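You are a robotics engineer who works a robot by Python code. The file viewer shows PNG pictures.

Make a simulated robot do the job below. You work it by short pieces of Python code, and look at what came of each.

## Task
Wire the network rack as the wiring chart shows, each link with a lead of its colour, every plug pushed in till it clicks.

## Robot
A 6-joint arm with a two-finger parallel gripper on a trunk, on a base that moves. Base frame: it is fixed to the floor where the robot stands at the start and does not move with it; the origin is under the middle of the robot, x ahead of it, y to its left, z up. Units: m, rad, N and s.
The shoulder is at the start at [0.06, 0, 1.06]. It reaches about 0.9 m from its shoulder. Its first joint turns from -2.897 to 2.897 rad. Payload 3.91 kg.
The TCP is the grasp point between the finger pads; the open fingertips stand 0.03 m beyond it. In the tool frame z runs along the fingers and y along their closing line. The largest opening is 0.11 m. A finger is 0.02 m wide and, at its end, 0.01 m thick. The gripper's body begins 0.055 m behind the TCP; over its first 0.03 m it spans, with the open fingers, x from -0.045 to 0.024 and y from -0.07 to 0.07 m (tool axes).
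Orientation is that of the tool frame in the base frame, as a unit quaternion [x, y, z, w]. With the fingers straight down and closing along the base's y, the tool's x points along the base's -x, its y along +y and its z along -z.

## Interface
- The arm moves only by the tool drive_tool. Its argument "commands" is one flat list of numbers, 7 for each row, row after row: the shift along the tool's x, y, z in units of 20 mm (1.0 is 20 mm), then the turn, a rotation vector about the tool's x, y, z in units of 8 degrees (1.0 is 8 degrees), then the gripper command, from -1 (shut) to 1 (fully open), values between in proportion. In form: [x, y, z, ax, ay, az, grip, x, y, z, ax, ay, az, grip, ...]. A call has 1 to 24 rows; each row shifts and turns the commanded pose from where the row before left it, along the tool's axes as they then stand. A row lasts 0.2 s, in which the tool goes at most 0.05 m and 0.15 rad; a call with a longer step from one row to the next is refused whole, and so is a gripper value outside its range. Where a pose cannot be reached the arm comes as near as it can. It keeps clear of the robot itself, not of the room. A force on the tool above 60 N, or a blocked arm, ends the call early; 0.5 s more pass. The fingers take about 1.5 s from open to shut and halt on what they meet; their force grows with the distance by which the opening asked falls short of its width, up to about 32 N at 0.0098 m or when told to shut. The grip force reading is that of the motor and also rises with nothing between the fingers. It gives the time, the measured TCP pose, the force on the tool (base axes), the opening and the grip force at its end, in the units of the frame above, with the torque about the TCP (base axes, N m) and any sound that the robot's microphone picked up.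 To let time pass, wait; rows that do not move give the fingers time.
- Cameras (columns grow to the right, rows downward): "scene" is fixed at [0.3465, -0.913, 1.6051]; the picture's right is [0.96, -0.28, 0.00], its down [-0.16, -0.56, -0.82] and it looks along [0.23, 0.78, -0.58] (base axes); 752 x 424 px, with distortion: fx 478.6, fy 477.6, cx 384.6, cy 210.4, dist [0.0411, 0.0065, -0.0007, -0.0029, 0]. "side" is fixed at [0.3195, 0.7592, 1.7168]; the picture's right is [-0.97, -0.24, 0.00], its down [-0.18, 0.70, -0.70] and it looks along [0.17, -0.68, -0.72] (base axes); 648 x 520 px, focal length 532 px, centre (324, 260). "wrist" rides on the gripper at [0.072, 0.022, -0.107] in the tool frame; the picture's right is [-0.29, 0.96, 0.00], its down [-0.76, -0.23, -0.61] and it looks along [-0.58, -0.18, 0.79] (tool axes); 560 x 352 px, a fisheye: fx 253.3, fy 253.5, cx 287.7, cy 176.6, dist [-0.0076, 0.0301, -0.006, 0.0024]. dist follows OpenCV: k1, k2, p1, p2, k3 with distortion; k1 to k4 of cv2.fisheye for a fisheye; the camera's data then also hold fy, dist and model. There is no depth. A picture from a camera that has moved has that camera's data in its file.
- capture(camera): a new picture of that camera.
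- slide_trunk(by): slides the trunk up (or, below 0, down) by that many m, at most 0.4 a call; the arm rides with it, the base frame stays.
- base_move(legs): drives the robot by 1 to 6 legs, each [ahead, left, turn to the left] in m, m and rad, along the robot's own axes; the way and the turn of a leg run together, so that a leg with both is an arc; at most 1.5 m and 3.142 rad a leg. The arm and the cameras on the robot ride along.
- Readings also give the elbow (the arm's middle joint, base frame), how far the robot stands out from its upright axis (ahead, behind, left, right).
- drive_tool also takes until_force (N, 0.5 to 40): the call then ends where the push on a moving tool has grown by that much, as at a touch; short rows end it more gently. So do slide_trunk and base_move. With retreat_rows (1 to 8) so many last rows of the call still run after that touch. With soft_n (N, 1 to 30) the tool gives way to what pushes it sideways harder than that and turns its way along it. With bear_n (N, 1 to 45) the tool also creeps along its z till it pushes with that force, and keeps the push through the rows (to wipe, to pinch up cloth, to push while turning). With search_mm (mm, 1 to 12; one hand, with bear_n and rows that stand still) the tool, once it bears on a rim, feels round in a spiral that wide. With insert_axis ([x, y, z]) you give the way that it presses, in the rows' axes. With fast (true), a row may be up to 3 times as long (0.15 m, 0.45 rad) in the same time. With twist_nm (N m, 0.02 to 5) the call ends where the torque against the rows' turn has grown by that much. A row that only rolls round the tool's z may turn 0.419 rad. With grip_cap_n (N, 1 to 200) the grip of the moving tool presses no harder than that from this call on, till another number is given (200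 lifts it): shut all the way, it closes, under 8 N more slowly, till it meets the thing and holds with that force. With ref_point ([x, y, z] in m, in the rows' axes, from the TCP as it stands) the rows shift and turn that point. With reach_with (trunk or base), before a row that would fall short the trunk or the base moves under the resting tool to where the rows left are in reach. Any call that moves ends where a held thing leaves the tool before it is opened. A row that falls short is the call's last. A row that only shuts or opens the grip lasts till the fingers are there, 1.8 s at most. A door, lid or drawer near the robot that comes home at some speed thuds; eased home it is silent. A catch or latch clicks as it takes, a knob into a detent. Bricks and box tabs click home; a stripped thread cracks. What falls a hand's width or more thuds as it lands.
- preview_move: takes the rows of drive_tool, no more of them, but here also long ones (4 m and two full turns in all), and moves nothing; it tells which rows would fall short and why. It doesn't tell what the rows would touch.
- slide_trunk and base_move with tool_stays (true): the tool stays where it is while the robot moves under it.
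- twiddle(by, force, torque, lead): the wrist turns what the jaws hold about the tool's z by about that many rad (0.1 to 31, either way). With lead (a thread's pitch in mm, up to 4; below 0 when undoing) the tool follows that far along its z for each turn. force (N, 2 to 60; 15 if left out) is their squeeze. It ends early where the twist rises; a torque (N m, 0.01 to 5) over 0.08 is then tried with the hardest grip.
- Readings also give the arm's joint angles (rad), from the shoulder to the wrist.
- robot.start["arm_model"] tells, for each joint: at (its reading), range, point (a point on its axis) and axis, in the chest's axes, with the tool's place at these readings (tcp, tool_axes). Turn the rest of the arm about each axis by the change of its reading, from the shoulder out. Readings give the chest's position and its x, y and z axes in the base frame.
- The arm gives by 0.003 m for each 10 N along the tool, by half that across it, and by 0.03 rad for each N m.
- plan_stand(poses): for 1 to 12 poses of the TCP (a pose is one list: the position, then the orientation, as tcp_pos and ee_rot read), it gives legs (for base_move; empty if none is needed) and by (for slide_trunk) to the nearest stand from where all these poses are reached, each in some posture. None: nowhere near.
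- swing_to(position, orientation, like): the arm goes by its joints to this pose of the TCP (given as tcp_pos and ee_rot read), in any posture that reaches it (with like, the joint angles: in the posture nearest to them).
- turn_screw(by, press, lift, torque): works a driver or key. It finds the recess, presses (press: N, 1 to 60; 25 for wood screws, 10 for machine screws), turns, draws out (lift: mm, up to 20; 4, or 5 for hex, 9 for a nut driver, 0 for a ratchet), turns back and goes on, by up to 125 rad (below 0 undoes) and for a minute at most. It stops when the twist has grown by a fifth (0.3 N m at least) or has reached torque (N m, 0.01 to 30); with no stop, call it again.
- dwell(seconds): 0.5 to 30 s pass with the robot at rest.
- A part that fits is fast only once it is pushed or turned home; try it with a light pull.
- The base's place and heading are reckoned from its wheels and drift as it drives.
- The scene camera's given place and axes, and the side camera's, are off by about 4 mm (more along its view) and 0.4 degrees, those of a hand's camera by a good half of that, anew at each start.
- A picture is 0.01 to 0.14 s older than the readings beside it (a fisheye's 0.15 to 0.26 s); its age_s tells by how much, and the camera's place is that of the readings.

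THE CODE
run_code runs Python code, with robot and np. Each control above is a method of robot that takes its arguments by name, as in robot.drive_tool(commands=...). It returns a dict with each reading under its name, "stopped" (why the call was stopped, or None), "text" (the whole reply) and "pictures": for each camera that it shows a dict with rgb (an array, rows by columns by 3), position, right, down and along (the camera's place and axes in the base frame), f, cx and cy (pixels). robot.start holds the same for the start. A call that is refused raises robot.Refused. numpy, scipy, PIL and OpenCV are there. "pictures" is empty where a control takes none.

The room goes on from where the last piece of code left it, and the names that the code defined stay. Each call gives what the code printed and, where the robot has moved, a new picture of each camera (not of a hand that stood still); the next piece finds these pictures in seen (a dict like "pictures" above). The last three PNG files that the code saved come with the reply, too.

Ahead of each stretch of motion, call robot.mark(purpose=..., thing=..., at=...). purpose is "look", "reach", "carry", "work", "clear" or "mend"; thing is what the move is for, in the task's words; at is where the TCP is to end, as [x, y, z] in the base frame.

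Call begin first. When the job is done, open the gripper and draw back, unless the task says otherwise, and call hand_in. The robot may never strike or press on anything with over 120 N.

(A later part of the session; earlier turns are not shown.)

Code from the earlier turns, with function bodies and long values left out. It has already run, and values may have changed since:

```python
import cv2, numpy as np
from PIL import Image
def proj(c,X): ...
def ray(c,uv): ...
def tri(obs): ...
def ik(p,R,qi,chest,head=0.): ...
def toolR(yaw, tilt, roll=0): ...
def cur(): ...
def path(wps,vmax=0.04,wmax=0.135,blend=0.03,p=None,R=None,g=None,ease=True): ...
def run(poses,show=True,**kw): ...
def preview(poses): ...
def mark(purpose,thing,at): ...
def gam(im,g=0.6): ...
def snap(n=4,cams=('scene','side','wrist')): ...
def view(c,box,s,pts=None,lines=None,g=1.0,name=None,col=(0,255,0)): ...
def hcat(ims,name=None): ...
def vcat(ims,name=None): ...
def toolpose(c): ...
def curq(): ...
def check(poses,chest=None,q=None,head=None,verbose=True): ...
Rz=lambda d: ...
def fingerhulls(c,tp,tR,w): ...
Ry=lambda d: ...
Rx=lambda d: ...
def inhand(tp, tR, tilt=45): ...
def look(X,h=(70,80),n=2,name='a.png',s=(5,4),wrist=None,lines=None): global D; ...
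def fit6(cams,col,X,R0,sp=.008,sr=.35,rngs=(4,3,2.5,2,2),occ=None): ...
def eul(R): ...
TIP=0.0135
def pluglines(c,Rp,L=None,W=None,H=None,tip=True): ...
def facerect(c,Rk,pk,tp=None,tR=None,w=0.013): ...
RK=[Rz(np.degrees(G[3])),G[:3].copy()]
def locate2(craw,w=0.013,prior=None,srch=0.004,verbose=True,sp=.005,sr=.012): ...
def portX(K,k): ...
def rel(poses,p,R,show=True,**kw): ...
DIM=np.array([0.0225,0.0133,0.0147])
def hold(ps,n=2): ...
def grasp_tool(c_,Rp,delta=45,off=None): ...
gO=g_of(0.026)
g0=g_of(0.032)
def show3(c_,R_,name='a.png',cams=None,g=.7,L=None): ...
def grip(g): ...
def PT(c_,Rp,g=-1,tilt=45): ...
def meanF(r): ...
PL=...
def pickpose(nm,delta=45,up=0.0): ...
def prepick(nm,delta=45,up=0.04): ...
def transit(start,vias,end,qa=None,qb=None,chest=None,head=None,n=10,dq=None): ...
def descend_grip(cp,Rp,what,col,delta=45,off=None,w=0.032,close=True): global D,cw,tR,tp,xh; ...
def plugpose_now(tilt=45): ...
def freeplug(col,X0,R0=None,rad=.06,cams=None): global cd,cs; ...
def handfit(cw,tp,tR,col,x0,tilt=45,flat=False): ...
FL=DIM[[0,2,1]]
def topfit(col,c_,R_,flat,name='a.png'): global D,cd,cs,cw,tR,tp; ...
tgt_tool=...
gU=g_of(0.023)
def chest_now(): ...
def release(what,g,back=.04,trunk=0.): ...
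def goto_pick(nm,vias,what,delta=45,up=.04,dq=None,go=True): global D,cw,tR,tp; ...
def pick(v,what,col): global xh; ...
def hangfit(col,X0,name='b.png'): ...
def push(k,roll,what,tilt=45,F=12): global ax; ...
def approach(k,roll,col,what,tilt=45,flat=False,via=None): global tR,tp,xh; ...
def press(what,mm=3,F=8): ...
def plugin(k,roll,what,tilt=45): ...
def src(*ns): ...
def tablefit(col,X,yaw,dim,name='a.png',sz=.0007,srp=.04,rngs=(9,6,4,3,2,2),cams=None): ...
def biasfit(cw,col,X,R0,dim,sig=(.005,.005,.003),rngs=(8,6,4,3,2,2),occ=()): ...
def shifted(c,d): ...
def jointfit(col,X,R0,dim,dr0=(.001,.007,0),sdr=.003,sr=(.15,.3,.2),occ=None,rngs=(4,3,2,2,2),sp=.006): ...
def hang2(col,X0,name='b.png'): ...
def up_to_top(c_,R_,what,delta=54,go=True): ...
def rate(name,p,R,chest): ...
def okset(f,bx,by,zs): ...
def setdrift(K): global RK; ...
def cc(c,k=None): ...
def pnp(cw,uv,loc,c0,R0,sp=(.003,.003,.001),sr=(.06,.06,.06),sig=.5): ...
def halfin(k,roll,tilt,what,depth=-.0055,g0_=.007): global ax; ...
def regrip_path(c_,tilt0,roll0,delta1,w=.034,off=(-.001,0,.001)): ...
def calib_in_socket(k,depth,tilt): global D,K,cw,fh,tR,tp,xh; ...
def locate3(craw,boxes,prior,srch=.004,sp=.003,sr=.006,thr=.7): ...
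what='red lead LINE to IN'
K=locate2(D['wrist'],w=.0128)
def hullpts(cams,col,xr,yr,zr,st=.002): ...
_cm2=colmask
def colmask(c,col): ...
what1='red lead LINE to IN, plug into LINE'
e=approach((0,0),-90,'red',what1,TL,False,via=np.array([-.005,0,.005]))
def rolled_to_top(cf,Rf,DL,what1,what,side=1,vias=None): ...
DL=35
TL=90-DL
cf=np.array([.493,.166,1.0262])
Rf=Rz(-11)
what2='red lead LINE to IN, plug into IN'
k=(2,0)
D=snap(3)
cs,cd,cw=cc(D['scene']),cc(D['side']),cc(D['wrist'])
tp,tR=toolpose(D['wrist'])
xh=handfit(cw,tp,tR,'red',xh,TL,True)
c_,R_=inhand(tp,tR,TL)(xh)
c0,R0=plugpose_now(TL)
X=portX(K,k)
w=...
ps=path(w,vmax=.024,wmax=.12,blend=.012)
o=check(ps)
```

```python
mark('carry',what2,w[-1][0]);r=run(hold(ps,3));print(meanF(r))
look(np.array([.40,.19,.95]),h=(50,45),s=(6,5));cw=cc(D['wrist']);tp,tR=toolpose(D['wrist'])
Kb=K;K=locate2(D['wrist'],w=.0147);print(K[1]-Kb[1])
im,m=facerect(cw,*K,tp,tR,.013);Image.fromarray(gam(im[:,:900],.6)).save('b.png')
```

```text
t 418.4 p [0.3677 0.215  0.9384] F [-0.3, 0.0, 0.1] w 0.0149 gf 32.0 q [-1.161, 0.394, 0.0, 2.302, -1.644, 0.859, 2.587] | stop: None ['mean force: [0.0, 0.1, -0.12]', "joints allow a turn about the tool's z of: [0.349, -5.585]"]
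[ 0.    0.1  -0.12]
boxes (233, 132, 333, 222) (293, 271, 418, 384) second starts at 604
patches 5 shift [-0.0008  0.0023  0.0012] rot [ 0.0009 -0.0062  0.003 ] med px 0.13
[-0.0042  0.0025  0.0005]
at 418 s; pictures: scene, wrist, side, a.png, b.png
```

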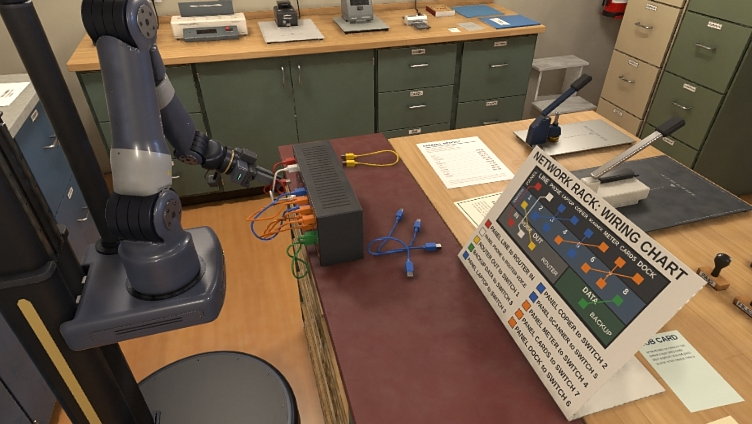

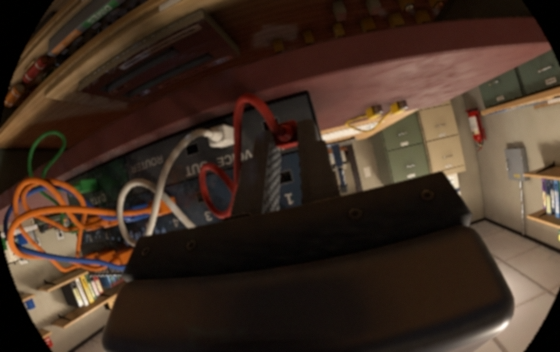

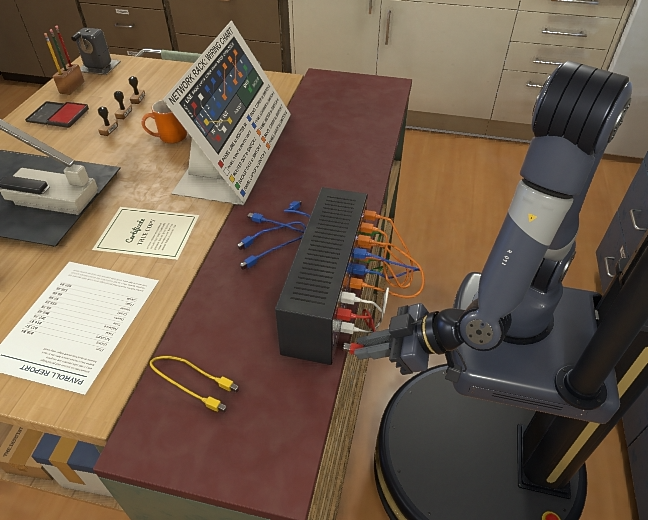

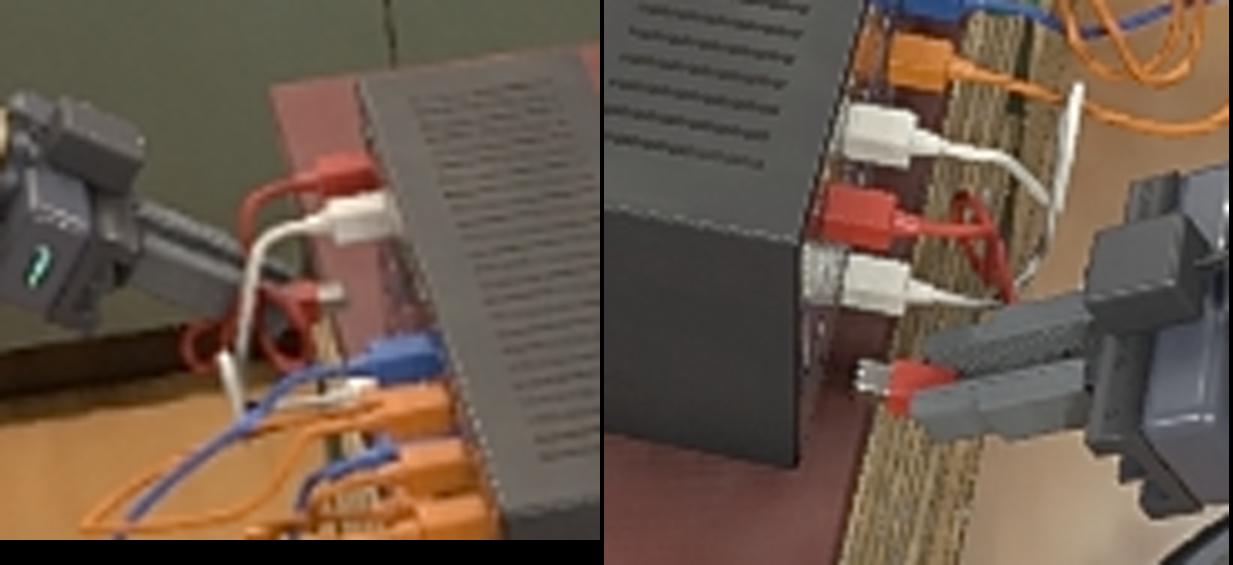

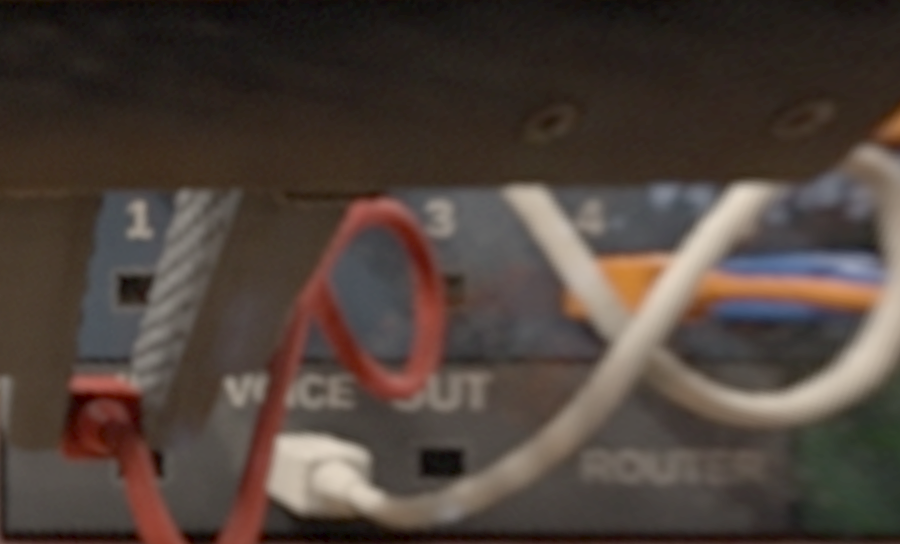

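```python
xh=handfit(cw,tp,tR,'red',xh,TL,True)
K=locate3(D['wrist'],[(118,198,158,244),(404,436,476,494),(440,366,500,420),(298,370,358,415),(578,440,680,495),(680,440,772,495),(426,198,462,244),(222,370,262,415)],(RK[0],RK[1]+[.001,.001,0]))
fin=tgt_tool(K,k,.008,0,xh,TL);ps=path([(fin[0]+[-.003,.003,.003],fin[1],-1),(*fin,-1)],vmax=.012,blend=.006,p=tp,R=tR)
mark('carry',what2,fin[0]);r=rel(hold(ps,3),tp,tR);print(meanF(r))
Dw=snap(4,('wrist',));tp,tR=toolpose(Dw['wrist']);cw=cc(Dw['wrist']);fh=inhand(tp,tR,TL)
im,m=facerect(cw,*K,tp,tR,.013);Image.fromarray(gam(im[:,:1000],.6)).save('b.png')
```

```text
xh [-0.     -0.0025 -0.0002  0.    ] edge bias px 0.03 21
scores [0.96, 0.87, 0.97, 0.9, 0.94, 0.75, 0.93, 0.85] used 8 shift [0.0006 0.0003 0.0008] rot [ 0.0015 -0.0019 -0.0079] res px [ 0.22  0.1  -0.1  -0.62 -0.1   0.2  -0.02  0.22  0.03 -0.13  0.15  0.15  0.07 -0.27 -0.21 -0.03]
t 419.9 p [0.382  0.1987 0.9217] F [-0.9, 0.1, 0.0] w 0.0149 gf 31.8 q [-1.07, 0.454, 0.0, 2.34, -1.826, 0.833, 2.74] | stop: None ['mean force: [0.34, 0.1, -0.36]', "joints allow a turn about the tool's z of: [0.175, -5.76]"]
[ 0.34  0.1  -0.36]
at 420 s; pictures: scene, wrist, side, b.png
```

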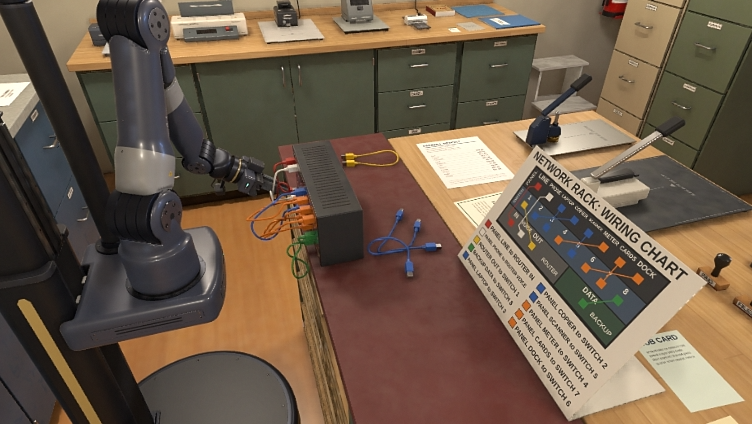

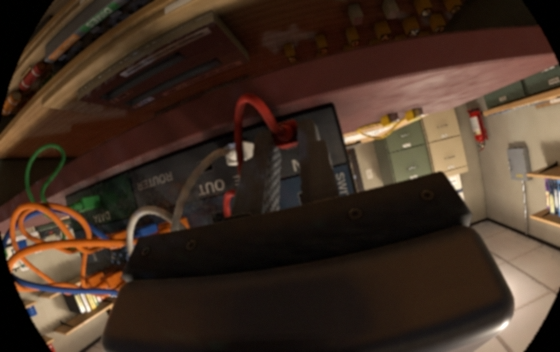

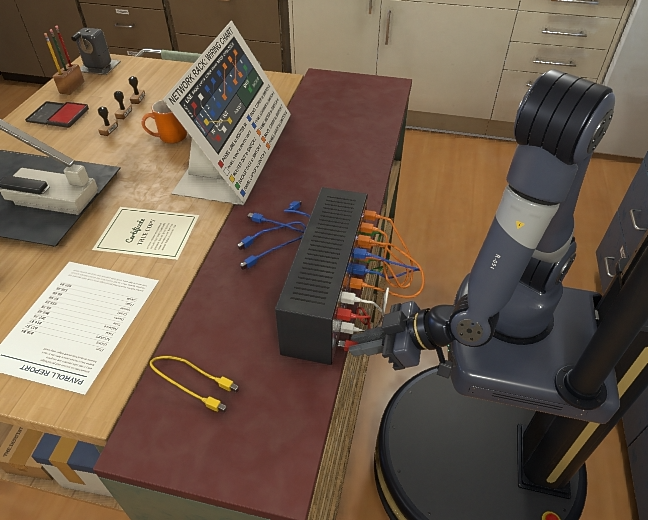

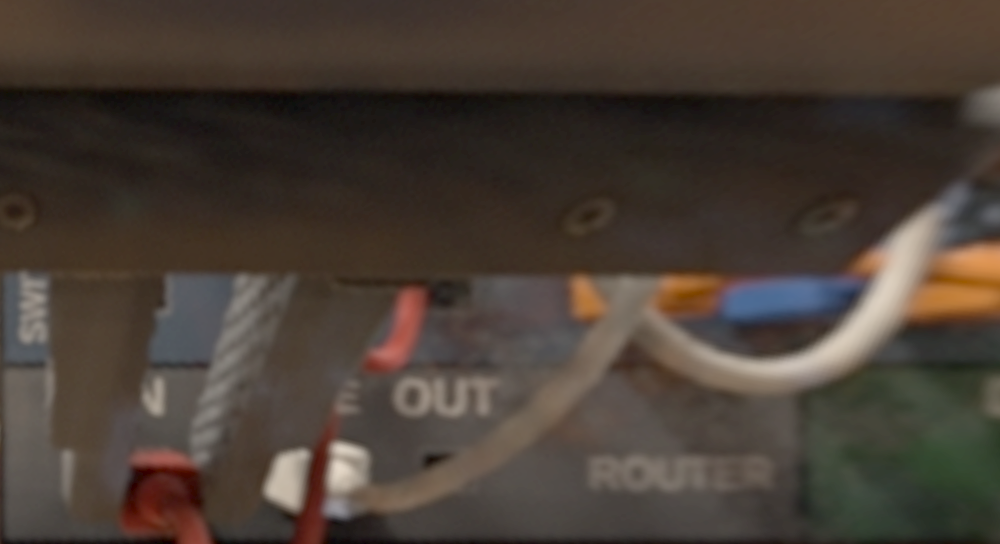

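```python
K=locate3(Dw['wrist'],[(8,285,46,350),(140,352,180,420),(384,366,442,420),(440,366,500,420),(578,440,680,495),(680,440,772,495),(775,372,820,470)],K)
xh=handfit(cw,tp,tR,'red',xh,TL,True);c_,R_=fh(xh);e=K[0].T@(c_+R_[:,0]*(TIP+DIM[0]/2)-portX(K,k));print('tip-port',e,eul(K[0].T@R_))
if abs(e[1])<.003 and abs(e[2])<.003 and e[0]<-.003:
    ok=plugin(k,0,what2,TL);print(ok);look(np.array([.40,.19,.95]),h=(50,45),s=(6,5))
```

```text
scores [0.92, 0.93, 0.93, 0.93, 0.95, 0.78, 0.59] used 6 shift [-0.0011 -0.0008 -0.0016] rot [-0.0002  0.0004 -0.0004] res px [-0.08  0.17  0.13 -0.13 -0.05 -0.41 -0.04  0.18  0.02 -0.14  0.04  0.27]
xh [-0.     -0.0028 -0.0003  0.    ] edge bias px 0.32 21
tip-port [-0.0077  0.0004 -0.0003] [ 0.2 -0.2  0.4]
t 422.3 p [0.3985 0.1976 0.9226] F [-3.5, 2.9, -1.3] w 0.0149 gf 32.3 q [-1.004, 0.449, 0.0, 2.311, -1.848, 0.791, 2.683] | stop: stopped in row 9: the force on the tool changed by as much as was asked; the commanded pose now lies on the row's line, as far along as the tool got ["joints allow a turn about the tool's z of: [0.175, -5.585]", 'heard: snap', "stopped in row 9: the force on the tool changed by as much as was asked; the commanded pose now lies on the row's line, as far along as the tool got"]
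short of home 0.0035 [0.07, 0.15, 0.05]
pull 0.0033 F [ 2.71  1.75 -2.1 ] moved [-0.0001  0.     -0.0002] [] None
True
boxes (233, 132, 333, 222) (293, 271, 418, 384) second starts at 604
at 423 s; pictures: scene, wrist, side, a.png
```

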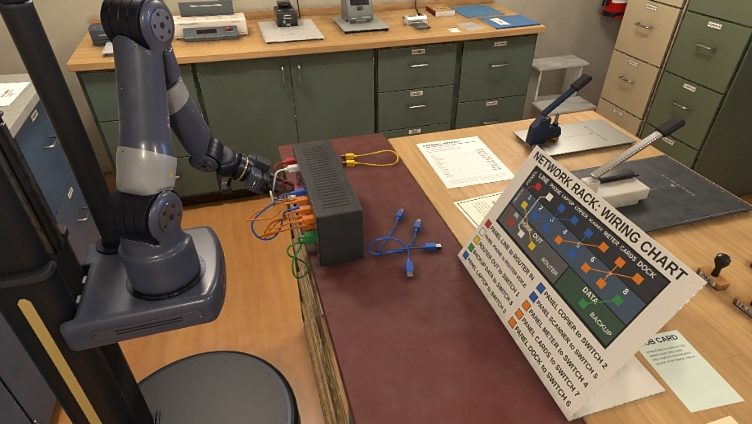

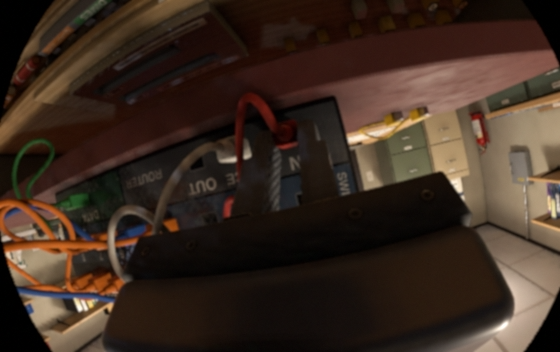

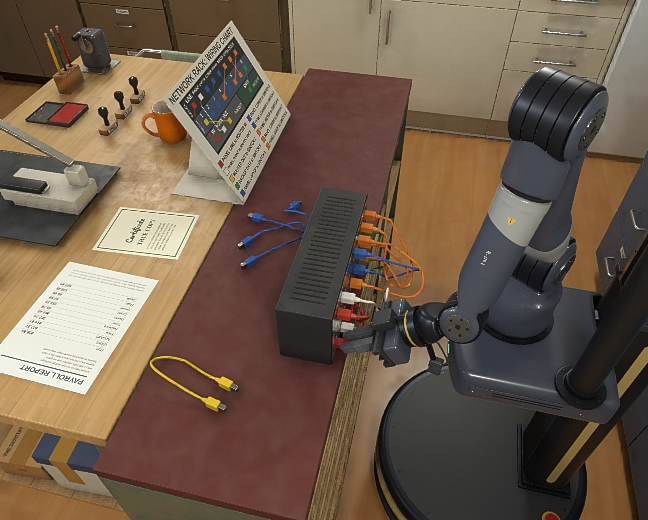

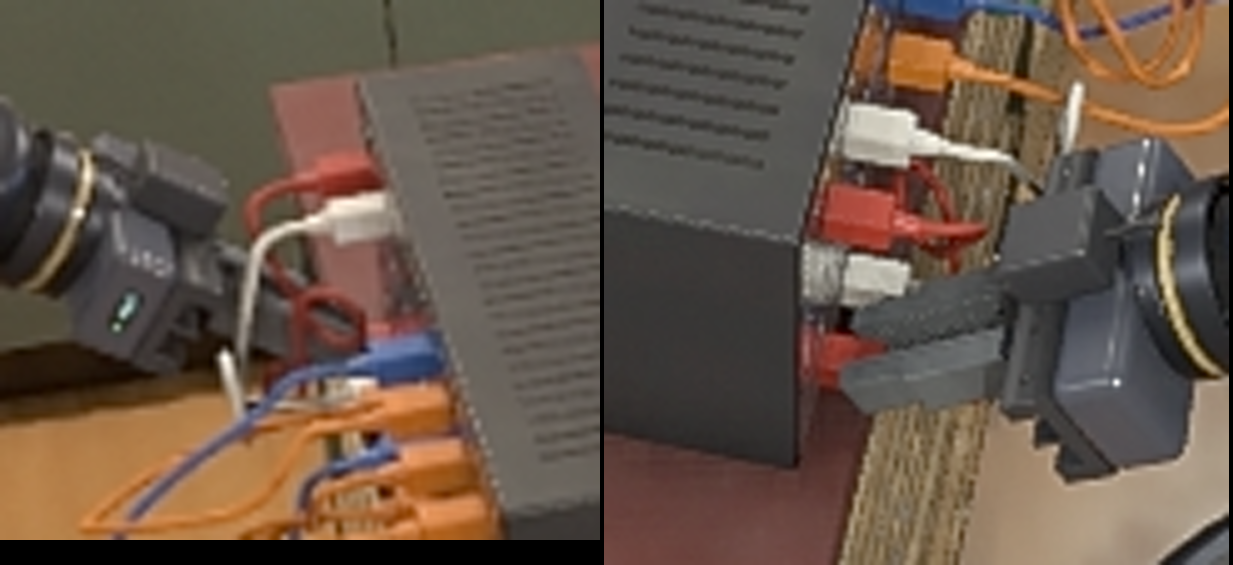

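```python
D=snap(8,('scene','side'));cs,cd=cc(D['scene']),cc(D['side'])
view(cs,(360,200,450,285),11,g=.75,name='a.png')
ims=[];PO={}
for nm,col,us,ud,yw in(('y1','yellow',(349,156.5),(212,404),165),('y2','yellow',(350,163),(225.5,385),160),('A1','blue',(399.5,214),(251,261),58),('A2','blue',(417,226),(246,240),58),('B1','blue',(431,247),(258,217.5),-5),('B2','blue',(409.5,266),(295,205),-105)):
    X,e=tri([(cs,np.array(us,float)),(cd,np.array(ud,float))]);best=None
    for ro in(0,30,60):
        c_,R_,o=fit6([cs,cd],col,X,Rz(yw)@Rx(ro),sp=.004,sr=.25,rngs=(2.5,2.5,2,2))
        if best is None or o['med']<best[0]:best=(o['med'],c_,R_,o['n'])
    _,c_,R_,n=best;PO[nm]=(c_,R_);print(nm,c_,eul(R_),round(_,2),n,e)
    ims.append(vcat([view(c,(u[0]-12,u[1]-12,u[0]+12,u[1]+12),9,g=.8) for c,u in((cs,proj(cs,c_)[0]),(cd,proj(cd,c_)[0]))]))
hcat(ims,'b.png')
```

```text
y1 [0.6083 0.3644 0.8917] [173.6  12.7  42.5] 0.12 [9, 22] [0.469  0.8268]
y2 [0.6013 0.3221 0.8902] [166.9   3.5  45. ] 0.05 [13, 20] [0.0516 0.06  ]
A1 [0.6634 0.0295 0.8902] [64.2 -5.1 23. ] 0.06 [13, 19] [0.7547 0.9053]
A2 [ 0.6926 -0.0256  0.8897] [65.8 -5.4  9.2] 0.08 [15, 18] [0.4559 0.5039]
B1 [ 0.6985 -0.1068  0.8887] [-7.7  2.  78.6] 0.03 [18, 16] [0.6226 0.6286]
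B2 [ 0.6269 -0.1641  0.8942] [-119.1  -12.    15.8] 0.23 [16, 16] [1.0361 0.9606]
at 423 s; pictures: a.png, b.png
```

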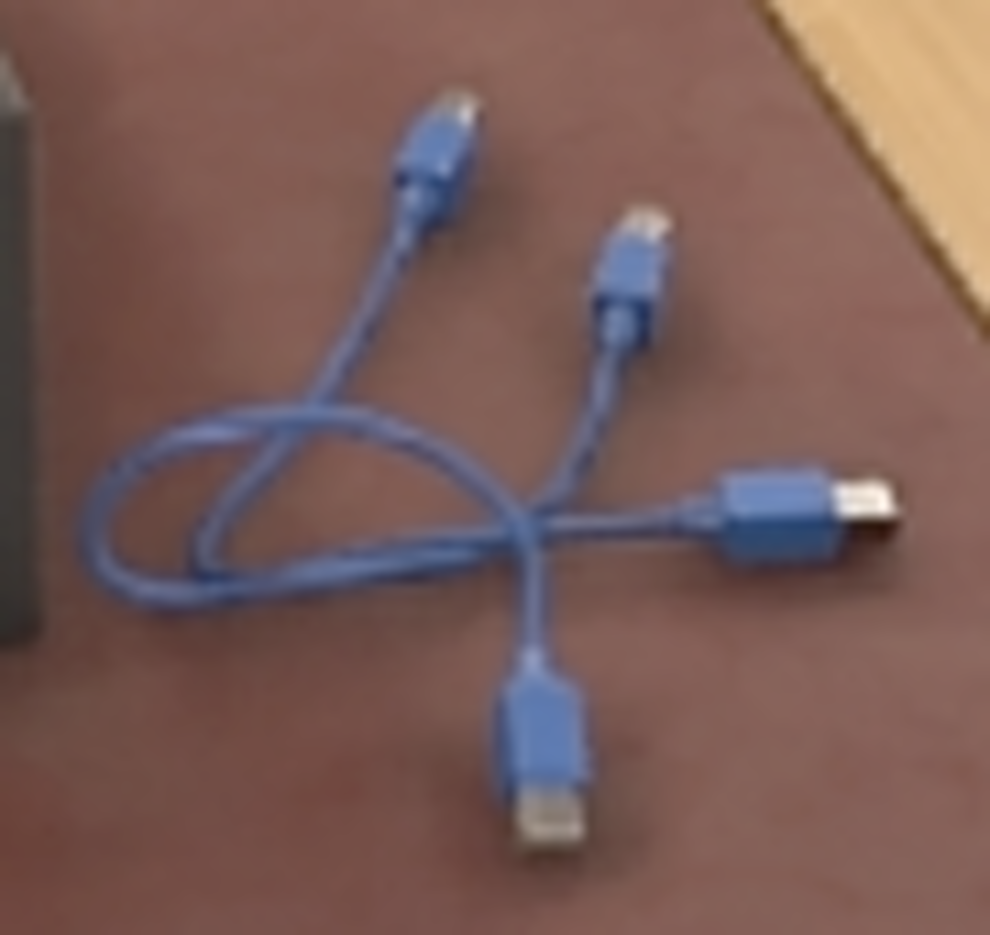

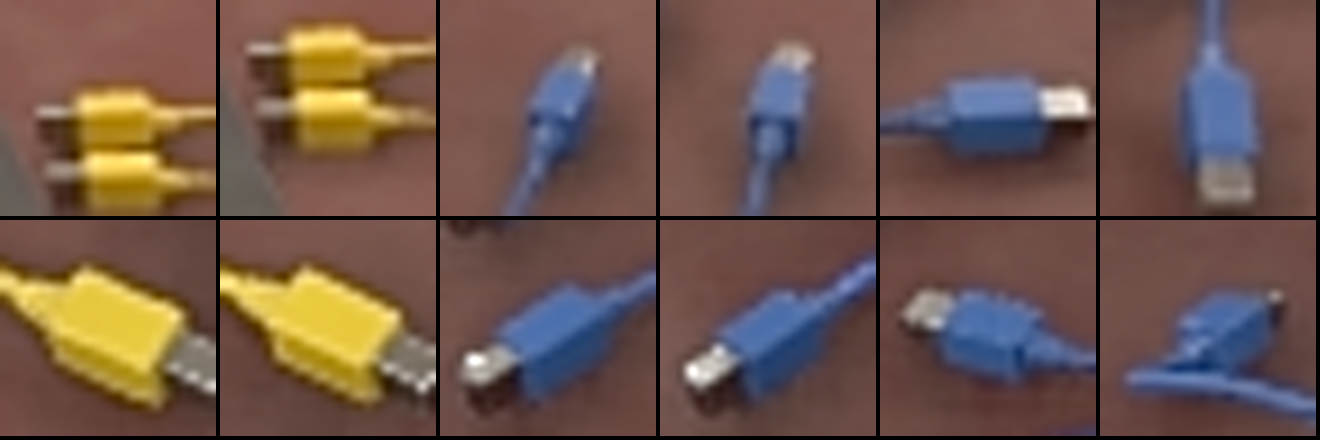

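```python
p,R=cur();e=p-R[:,2]*.026
st=[(e,R,gU),((.366,.232,.965),R,gU),((.368,.24,1.01),R,gU)]
mark('clear','red lead LINE to IN',st[-1][0]);grip(gU)
r=run(hold(path(st,vmax=.025,blend=.012),3));look(np.array([.40,.15,.95]),h=(50,45),s=(6,5),n=4)
cw=cc(D['wrist']);view(cw,(60,10,360,230),3.6,g=.55,name='b.png')
```

```text
t 424.6 p [0.3982 0.1978 0.9221] F [-0.5, -0.2, 0.1] w 0.0227 gf 0.1 q [-1.007, 0.454, 0.0, 2.309, -1.847, 0.798, 2.686] | stop: None ['mean force: [0.35, 0.47, -0.55]', "joints allow a turn about the tool's z of: [0.175, -5.585]"]
t 426.5 p [0.3642 0.2398 1.0091] F [0.6, -0.4, -0.6] w 0.0227 gf 0.1 q [-1.208, 0.187, 0.0, 2.178, -1.332, 0.911, 2.166] | stop: None ['mean force: [-0.21, -0.39, -0.22]', "joints allow a turn about the tool's z of: [0.698, -5.061]"]
boxes (235, 140, 335, 230) (298, 254, 423, 367) second starts at 604
at 427 s; pictures: scene, wrist, side, a.png, b.png
```

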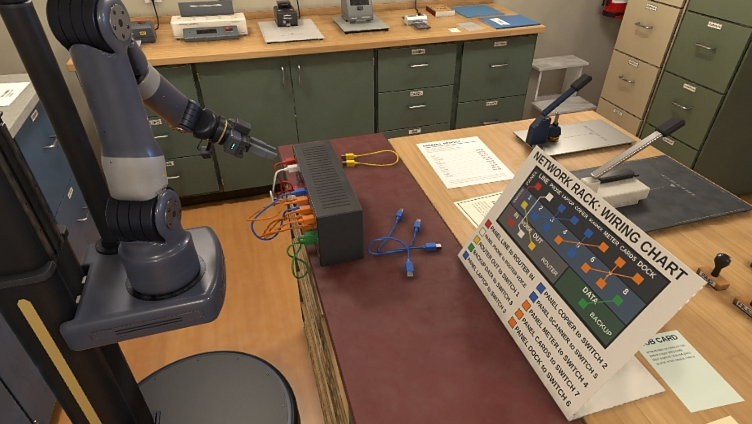

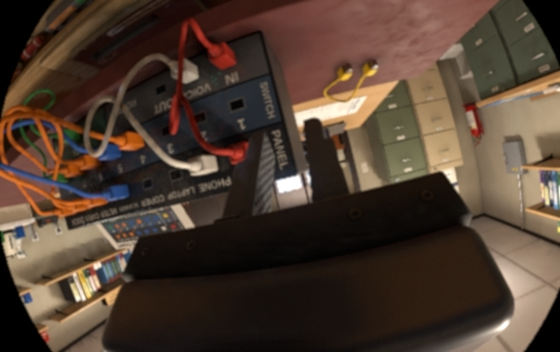

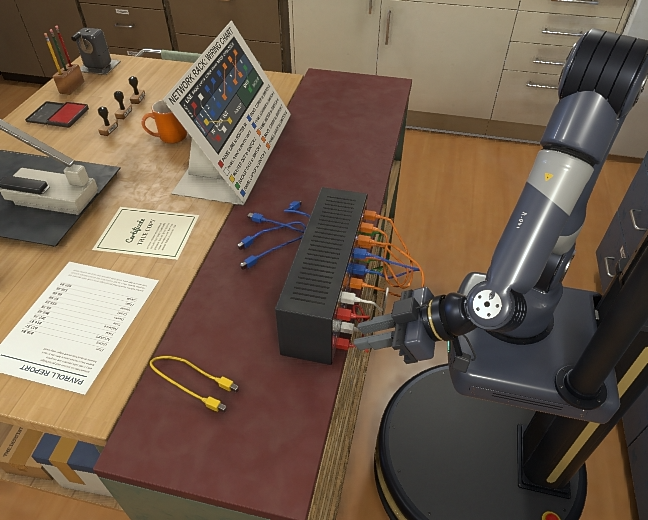

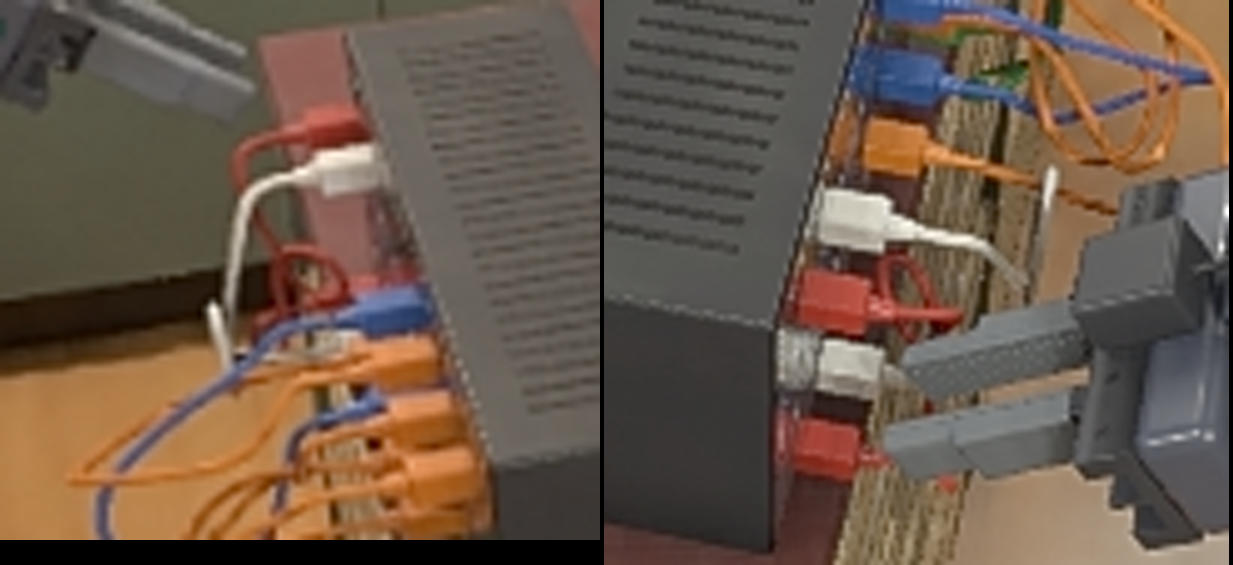

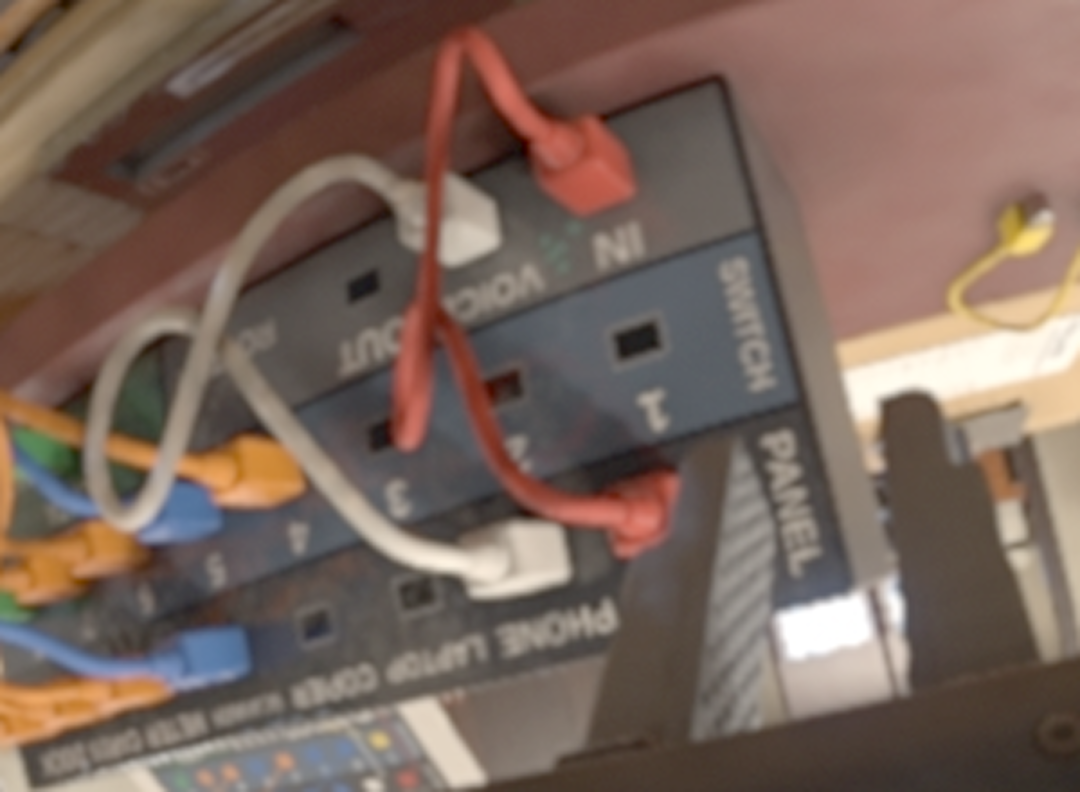

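```python
cs,cd=cc(D['scene']),cc(D['side']);tp,tR=toolpose(D['wrist']);Kx=locate2(D['wrist'],w=.023)
def polyfit3(cams,pix,n=40):
    """pix: per camera a hand-traced polyline; DTW match of the first two, then triangulate"""
    def rs(P):
        P=np.array(P,float);s=np.r_[0,np.cumsum(np.linalg.norm(np.diff(P,axis=0),axis=1))];t=np.linspace(0,s[-1],n*2);return np.c_[np.interp(t,s,P[:,0]),np.interp(t,s,P[:,1])]
    A,B=rs(pix[0]),rs(pix[1]);ra,rb=ray(cams[0],A),ray(cams[1],B);b=cams[1]['position']-cams[0]['position']
    N=np.cross(ra[:,None],rb[None]);C=abs(N@b)/np.linalg.norm(N,axis=2);S=np.full((len(A)+1,len(B)+1),9.);S[0,0]=0
    for i in range(len(A)):
        for j in range(len(B)):S[i+1,j+1]=C[i,j]+min(S[i,j],S[i,j+1]+.0005,S[i+1,j]+.0005)
    i,j=len(A),len(B);out=[]
    while i>0 and j>0:
        out.append(np.r_[tri([(cams[0],A[i-1]),(cams[1],B[j-1])])[0],C[i-1,j-1]]);m=np.argmin([S[i-1,j-1],S[i-1,j],S[i,j-1]]);i,j=i-(m!=2),j-(m!=1)
    return np.array(out[::-1])
W=lambda P:(np.array(P,float)+.5)/3.6-.5+[60,10];Sc=lambda P:(np.array(P,float)+.5)/6-.5+[235,140]
red=polyfit3([cw,cs],[W([(615,512),(560,507),(515,480),(480,410),(460,345),(435,312),(408,320),(403,370),(402,440),(418,420),(428,350),(433,240),(440,130),(452,50),(468,35),(490,70),(520,115),(545,140)]),
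  Sc([(300,132),(262,138),(240,155),(240,185),(265,230),(290,285),(310,303),(335,303),(345,290),(330,260),(300,246),(280,258),(278,300),(262,322),(255,335),(290,318),(330,305),(350,298)])])
print(red[::5].round(3))
wh=polyfit3([cw,cs],[W([(460,565),(400,548),(350,510),(290,430),(235,355)]),Sc([(305,173),(268,182),(248,205),(238,260),(230,320)])]);print(wh[::8].round(3))
```

```text
patches 15 shift [ 0.0005 -0.0001 -0.0003] rot [ 0.0006 -0.0031 -0.0091] med px 0.1
[[0.407 0.196 0.99  0.004]
 [0.393 0.198 0.99  0.001]
 [0.381 0.192 0.985 0.   ]
 [0.38  0.186 0.975 0.001]
 [0.385 0.181 0.962 0.   ]
 [0.389 0.176 0.948 0.001]
 [0.393 0.166 0.938 0.   ]
 [0.402 0.156 0.933 0.004]
 [0.412 0.15  0.936 0.001]
 [0.413 0.146 0.95  0.   ]
 [0.404 0.154 0.957 0.   ]
 [0.392 0.165 0.951 0.001]
 [0.39  0.171 0.94  0.001]
 [0.388 0.175 0.928 0.001]
 [0.385 0.179 0.916 0.   ]
 [0.379 0.185 0.905 0.001]
 [0.377 0.191 0.896 0.003]
 [0.381 0.196 0.895 0.001]
 [0.395 0.196 0.901 0.   ]
 [0.409 0.196 0.902 0.003]]
[[0.405 0.159 0.991 0.003]
 [0.398 0.161 0.99  0.001]
 [0.39  0.162 0.989 0.001]
 [0.385 0.158 0.986 0.001]
 [0.38  0.156 0.982 0.001]
 [0.378 0.152 0.977 0.   ]
 [0.376 0.15  0.971 0.001]
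 [0.374 0.148 0.966 0.   ]
 [0.373 0.145 0.96  0.   ]
 [0.371 0.143 0.954 0.   ]
 [0.369 0.141 0.948 0.   ]
 [0.367 0.138 0.942 0.   ]]
at 427 s; pictures: none, as the robot has not moved
```

```python
setdrift(Kx);what='blue lead COPIER to switch 2';DL=52;TL=90-DL
PL['A2']=((.6935,-.027),65.5);pp,Rg=prepick('A2',DL,.04)
s0=(np.array([.385,.232,1.065]),toolR(0,44),g0);qa=check(path([s0]),verbose=False)['Q'][-1]
wps=transit(s0,[(.47,.18,1.11),(.60,.06,1.10),(.67,-.03,1.02)],(pp,Rg,g0),qa=qa)
ps=path(wps,blend=.02,vmax=.04,wmax=.145);o=check(ps);preview(ps);o2=check([(*pickpose('A2',DL),g0)],q=o['Q'][-1])
if o['err']<1e-3 and min([v[0] for v in o['clr'].values()]+[1])>.015:
    mark('reach',what,pickpose('A2',DL)[0]);r=run(hold(ps,3))
    D=snap(4);cs,cd,cw=cc(D['scene']),cc(D['side']),cc(D['wrist']);tp,tR=toolpose(D['wrist'])
    c_,R_,dr=jointfit('blue',np.array([.6935,-.027,.889]),Rz(65.5),DIM,dr0=(0,0,0),sdr=.002,sr=(.15,.1,.1),occ=[[],[h for s_,h in fingerhulls(cs,tp,tR,.032)],[h for s_,h in fingerhulls(cd,tp,tR,.032)]],rngs=(7,5,3,2,2))
    show3(c_,R_,'a.png',cams=(cw,shifted(cs,dr),shifted(cd,dr)),L=pluglines(c_,R_,*DIM))
```

```text
drift 0.4 [-0.002   0.0043  0.    ]
{'n': 16, 'err': np.float64(0.0), 'elbx': np.float64(0.047), 'step': array([0.15, 0.09, 0.11, 0.27, 0.03, 0.37]), 'marg': array([1.71, 1.21, 0.53, 1.69, 0.85, 1.06]), 'q': array([ 0.32,  0.85,  1.16,  0.73,  1.16, -1.77]), 'minq5': np.float64(0.79), 'clr': {}}
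16 every row is in reach
{'n': 1, 'err': np.float64(0.0), 'elbx': np.float64(0.317), 'step': array([0.01, 0.06, 0.02, 0.03, 0.07, 0.05]), 'marg': array([2.56, 1.14, 1.14, 2.1 , 0.92, 1.18]), 'q': array([ 0.31,  0.92,  1.18,  0.76,  1.09, -1.82]), 'minq5': np.float64(0.99), 'clr': {('table', 'fing'): (0.001, 0)}}
t 431.2 p [ 0.6822 -0.0508  0.9547] F [0.5, -0.4, 0.3] w 0.0319 gf 0.0 q [0.323, 0.845, 0.0, 1.168, 0.733, 1.155, -1.765] | stop: None ['mean force: [0.17, -0.28, -0.06]', "joints allow a turn about the tool's z of: [4.712, -1.222]"]
joint [ 0.6999 -0.0226  0.8848] [61.2  1.6 -0.1] drift [ 0.0083  0.0061 -0.0052] 0.16 [54, 15, 20]
at 431 s; pictures: scene, wrist, side, a.png
```

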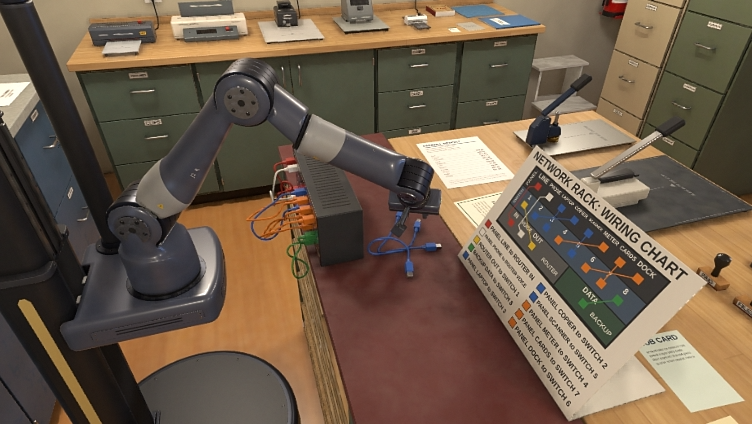

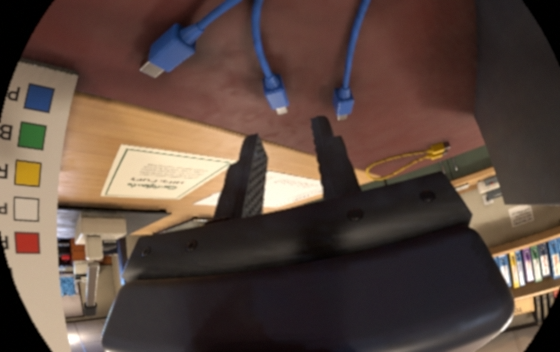

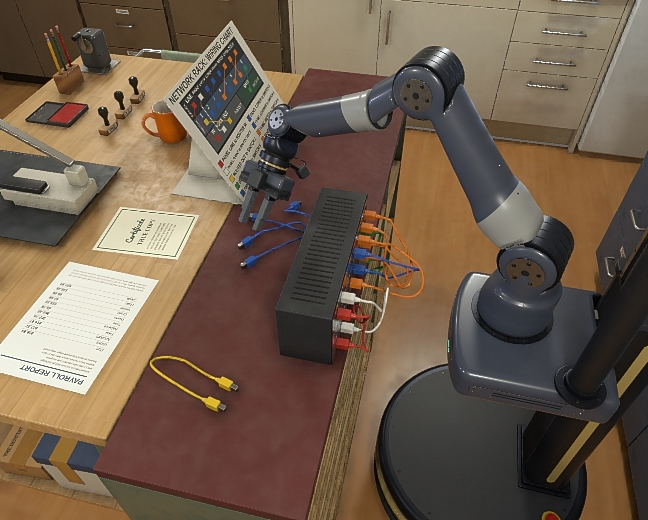

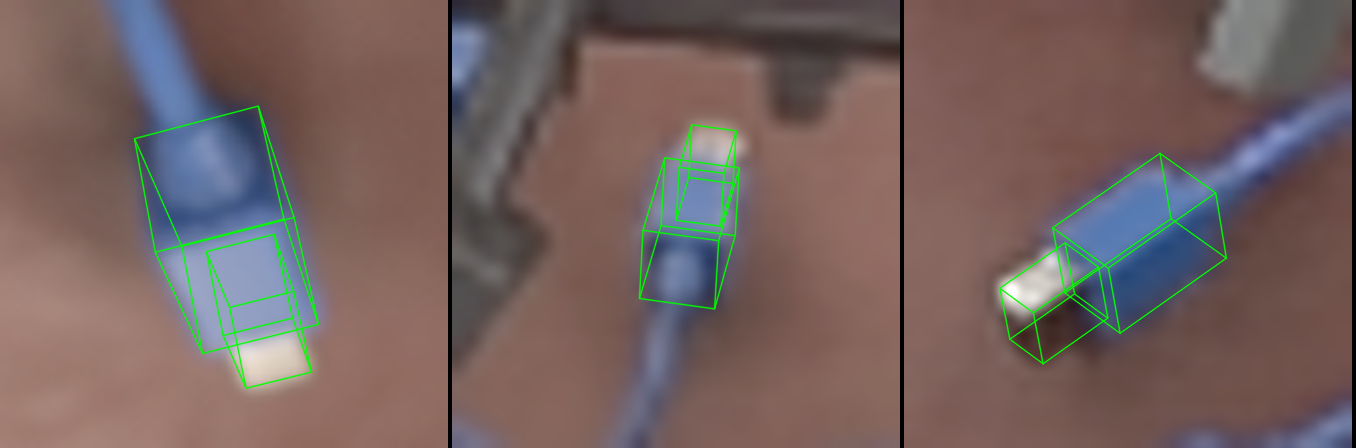

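```python
d=c_-cw['position'];c4=cw['position']+d*((.8882-cw['position'][2])/d[2]);print(c4)
r=descend_grip(c4,Rz(61.5)@Ry(1),what,'blue',delta=DL)
if 0.012<r['gripper_width']<0.014:
    d=snap(2,('wrist',));xh=handfit(cc(d['wrist']),*toolpose(d['wrist']),'blue',xh,TL)
    c0,R0=plugpose_now(TL)
    w=[PT(c0+[.003,.006,.012],Rz(62),tilt=TL),PT((.722,.05,.907),Rz(66),tilt=TL),PT((.735,.13,.925),Rz(66),tilt=TL)]
    ps=path(w,vmax=.02,wmax=.135,blend=.01);o=check(ps);preview(ps)
    if o['err']<1e-3:
        mark('carry',what,w[-1][0]);r=run(hold(ps,1));look(np.array([.65,-.04,.90]),h=(55,50),s=(6,5),n=3)
```

```text
[ 0.6971 -0.0267  0.8882]
{('table', 'fing'): (0.002, 4)} 0.0
t 432.6 p [ 0.6906 -0.0418  0.9114] F [-0.4, 0.4, -0.7] w 0.0319 gf 0.1 q [0.297, 0.904, 0.0, 1.199, 0.754, 1.03, -1.758] | stop: None ["joints allow a turn about the tool's z of: [4.712, -1.222]"]
t 433.4 p [ 0.6906 -0.0414  0.9117] F [0.3, 0.1, -0.2] w 0.0129 gf 32.5 q [0.295, 0.902, 0.0, 1.199, 0.752, 1.03, -1.754] | stop: None ['mean force: [-0.2, 0.09, -0.22]', "joints allow a turn about the tool's z of: [4.712, -1.222]"]
xh [-0.     -0.0004 -0.0003  0.    ] edge bias px 0.19 14
{'n': 10, 'err': np.float64(0.0), 'elbx': np.float64(0.313), 'step': array([0.03, 0.01, 0.02, 0.01, 0.01, 0.04]), 'marg': array([2.58, 1.15, 1.05, 2.1 , 0.96, 1.25]), 'q': array([ 0.02,  0.9 ,  1.08,  0.73,  1.  , -1.52]), 'minq5': np.float64(0.9), 'clr': {('table', 'fing'): (0.008, 0)}}
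10 every row is in reach
t 436.5 p [0.7273 0.1116 0.9506] F [-0.5, 0.3, 0.7] w 0.0129 gf 31.7 q [0.021, 0.897, 0.0, 1.084, 0.74, 0.99, -1.522] | stop: None ["joints allow a turn about the tool's z of: [4.538, -1.396]"]
boxes (346, 178, 456, 278) (197, 174, 335, 299) second starts at 664
at 437 s; pictures: scene, wrist, side, a.png
```

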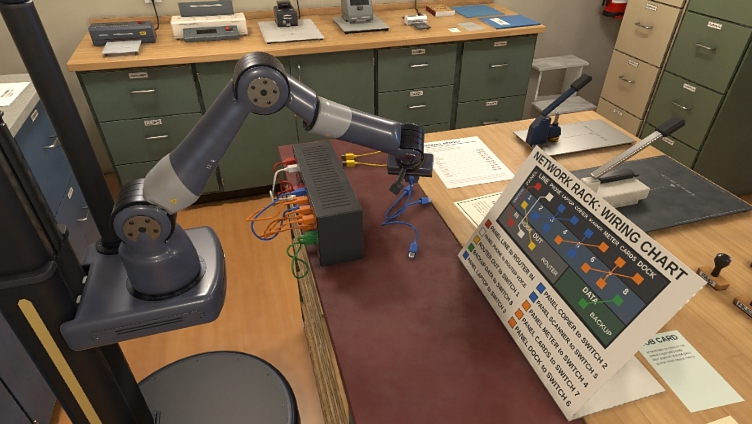

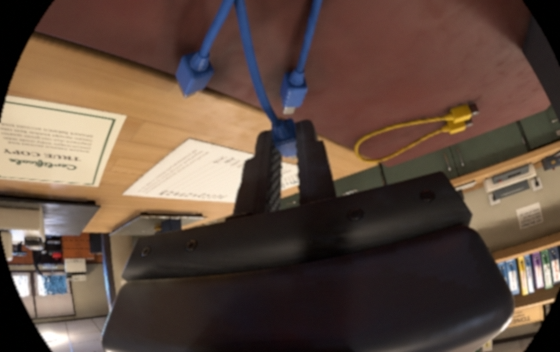

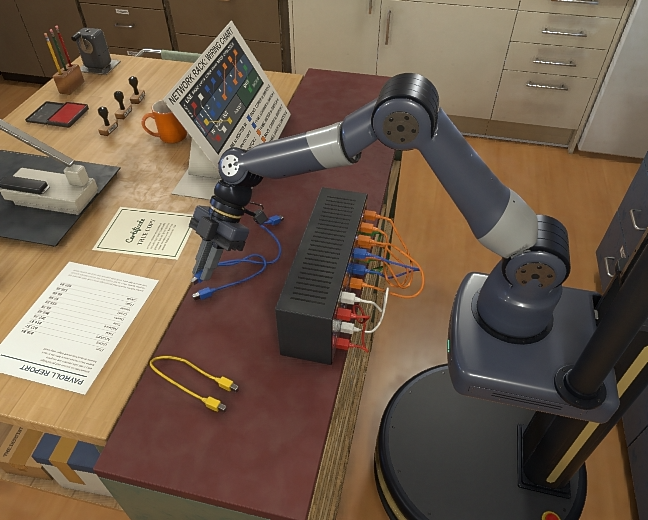

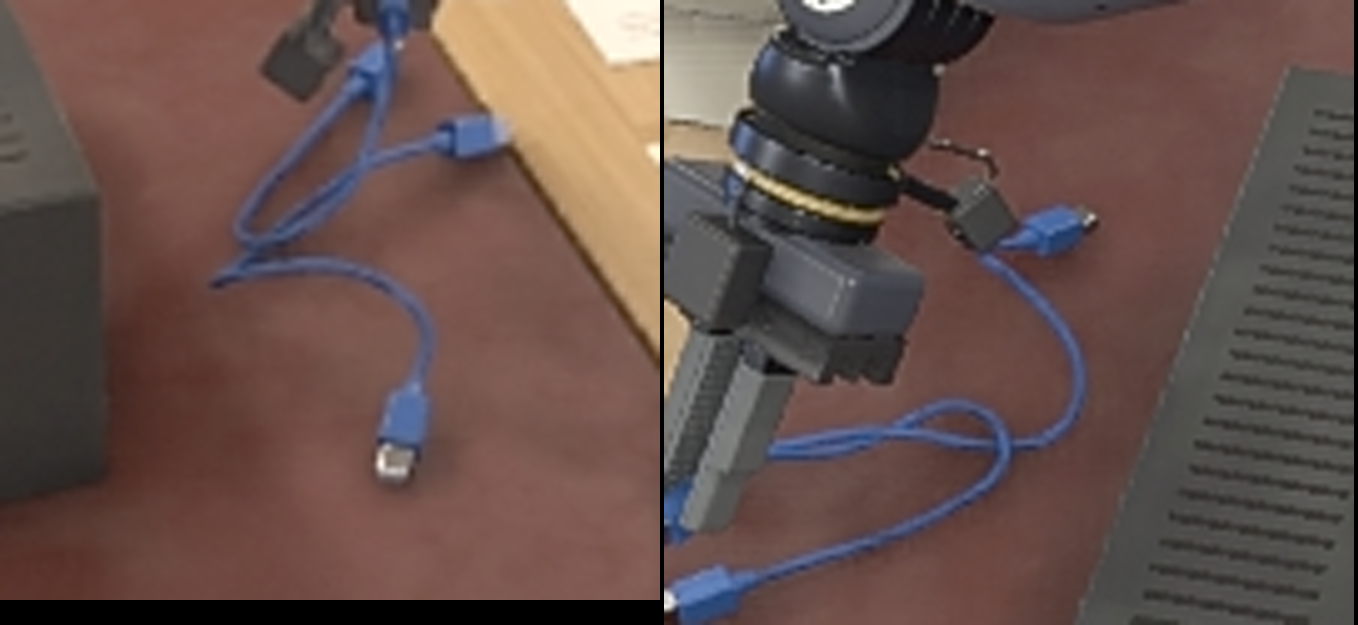

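```python
D=snap(10);cs,cd,cw=cc(D['scene']),cc(D['side']),cc(D['wrist'])
def sharp(c,box,s,name):
    im=view(c,box,s,g=.8).astype(np.float32);b=cv2.GaussianBlur(im,(0,0),s*1.2);Image.fromarray(np.clip(im+1.2*(im-b),0,255).astype(np.uint8)).save(name)
sharp(cs,(375,175,437,235),16,'a.png');sharp(cd,(205,235,290,300),14,'b.png');sharp(cw,(160,0,340,130),6,'c.png')
```

```text
at 437 s; pictures: a.png, b.png, c.png
```

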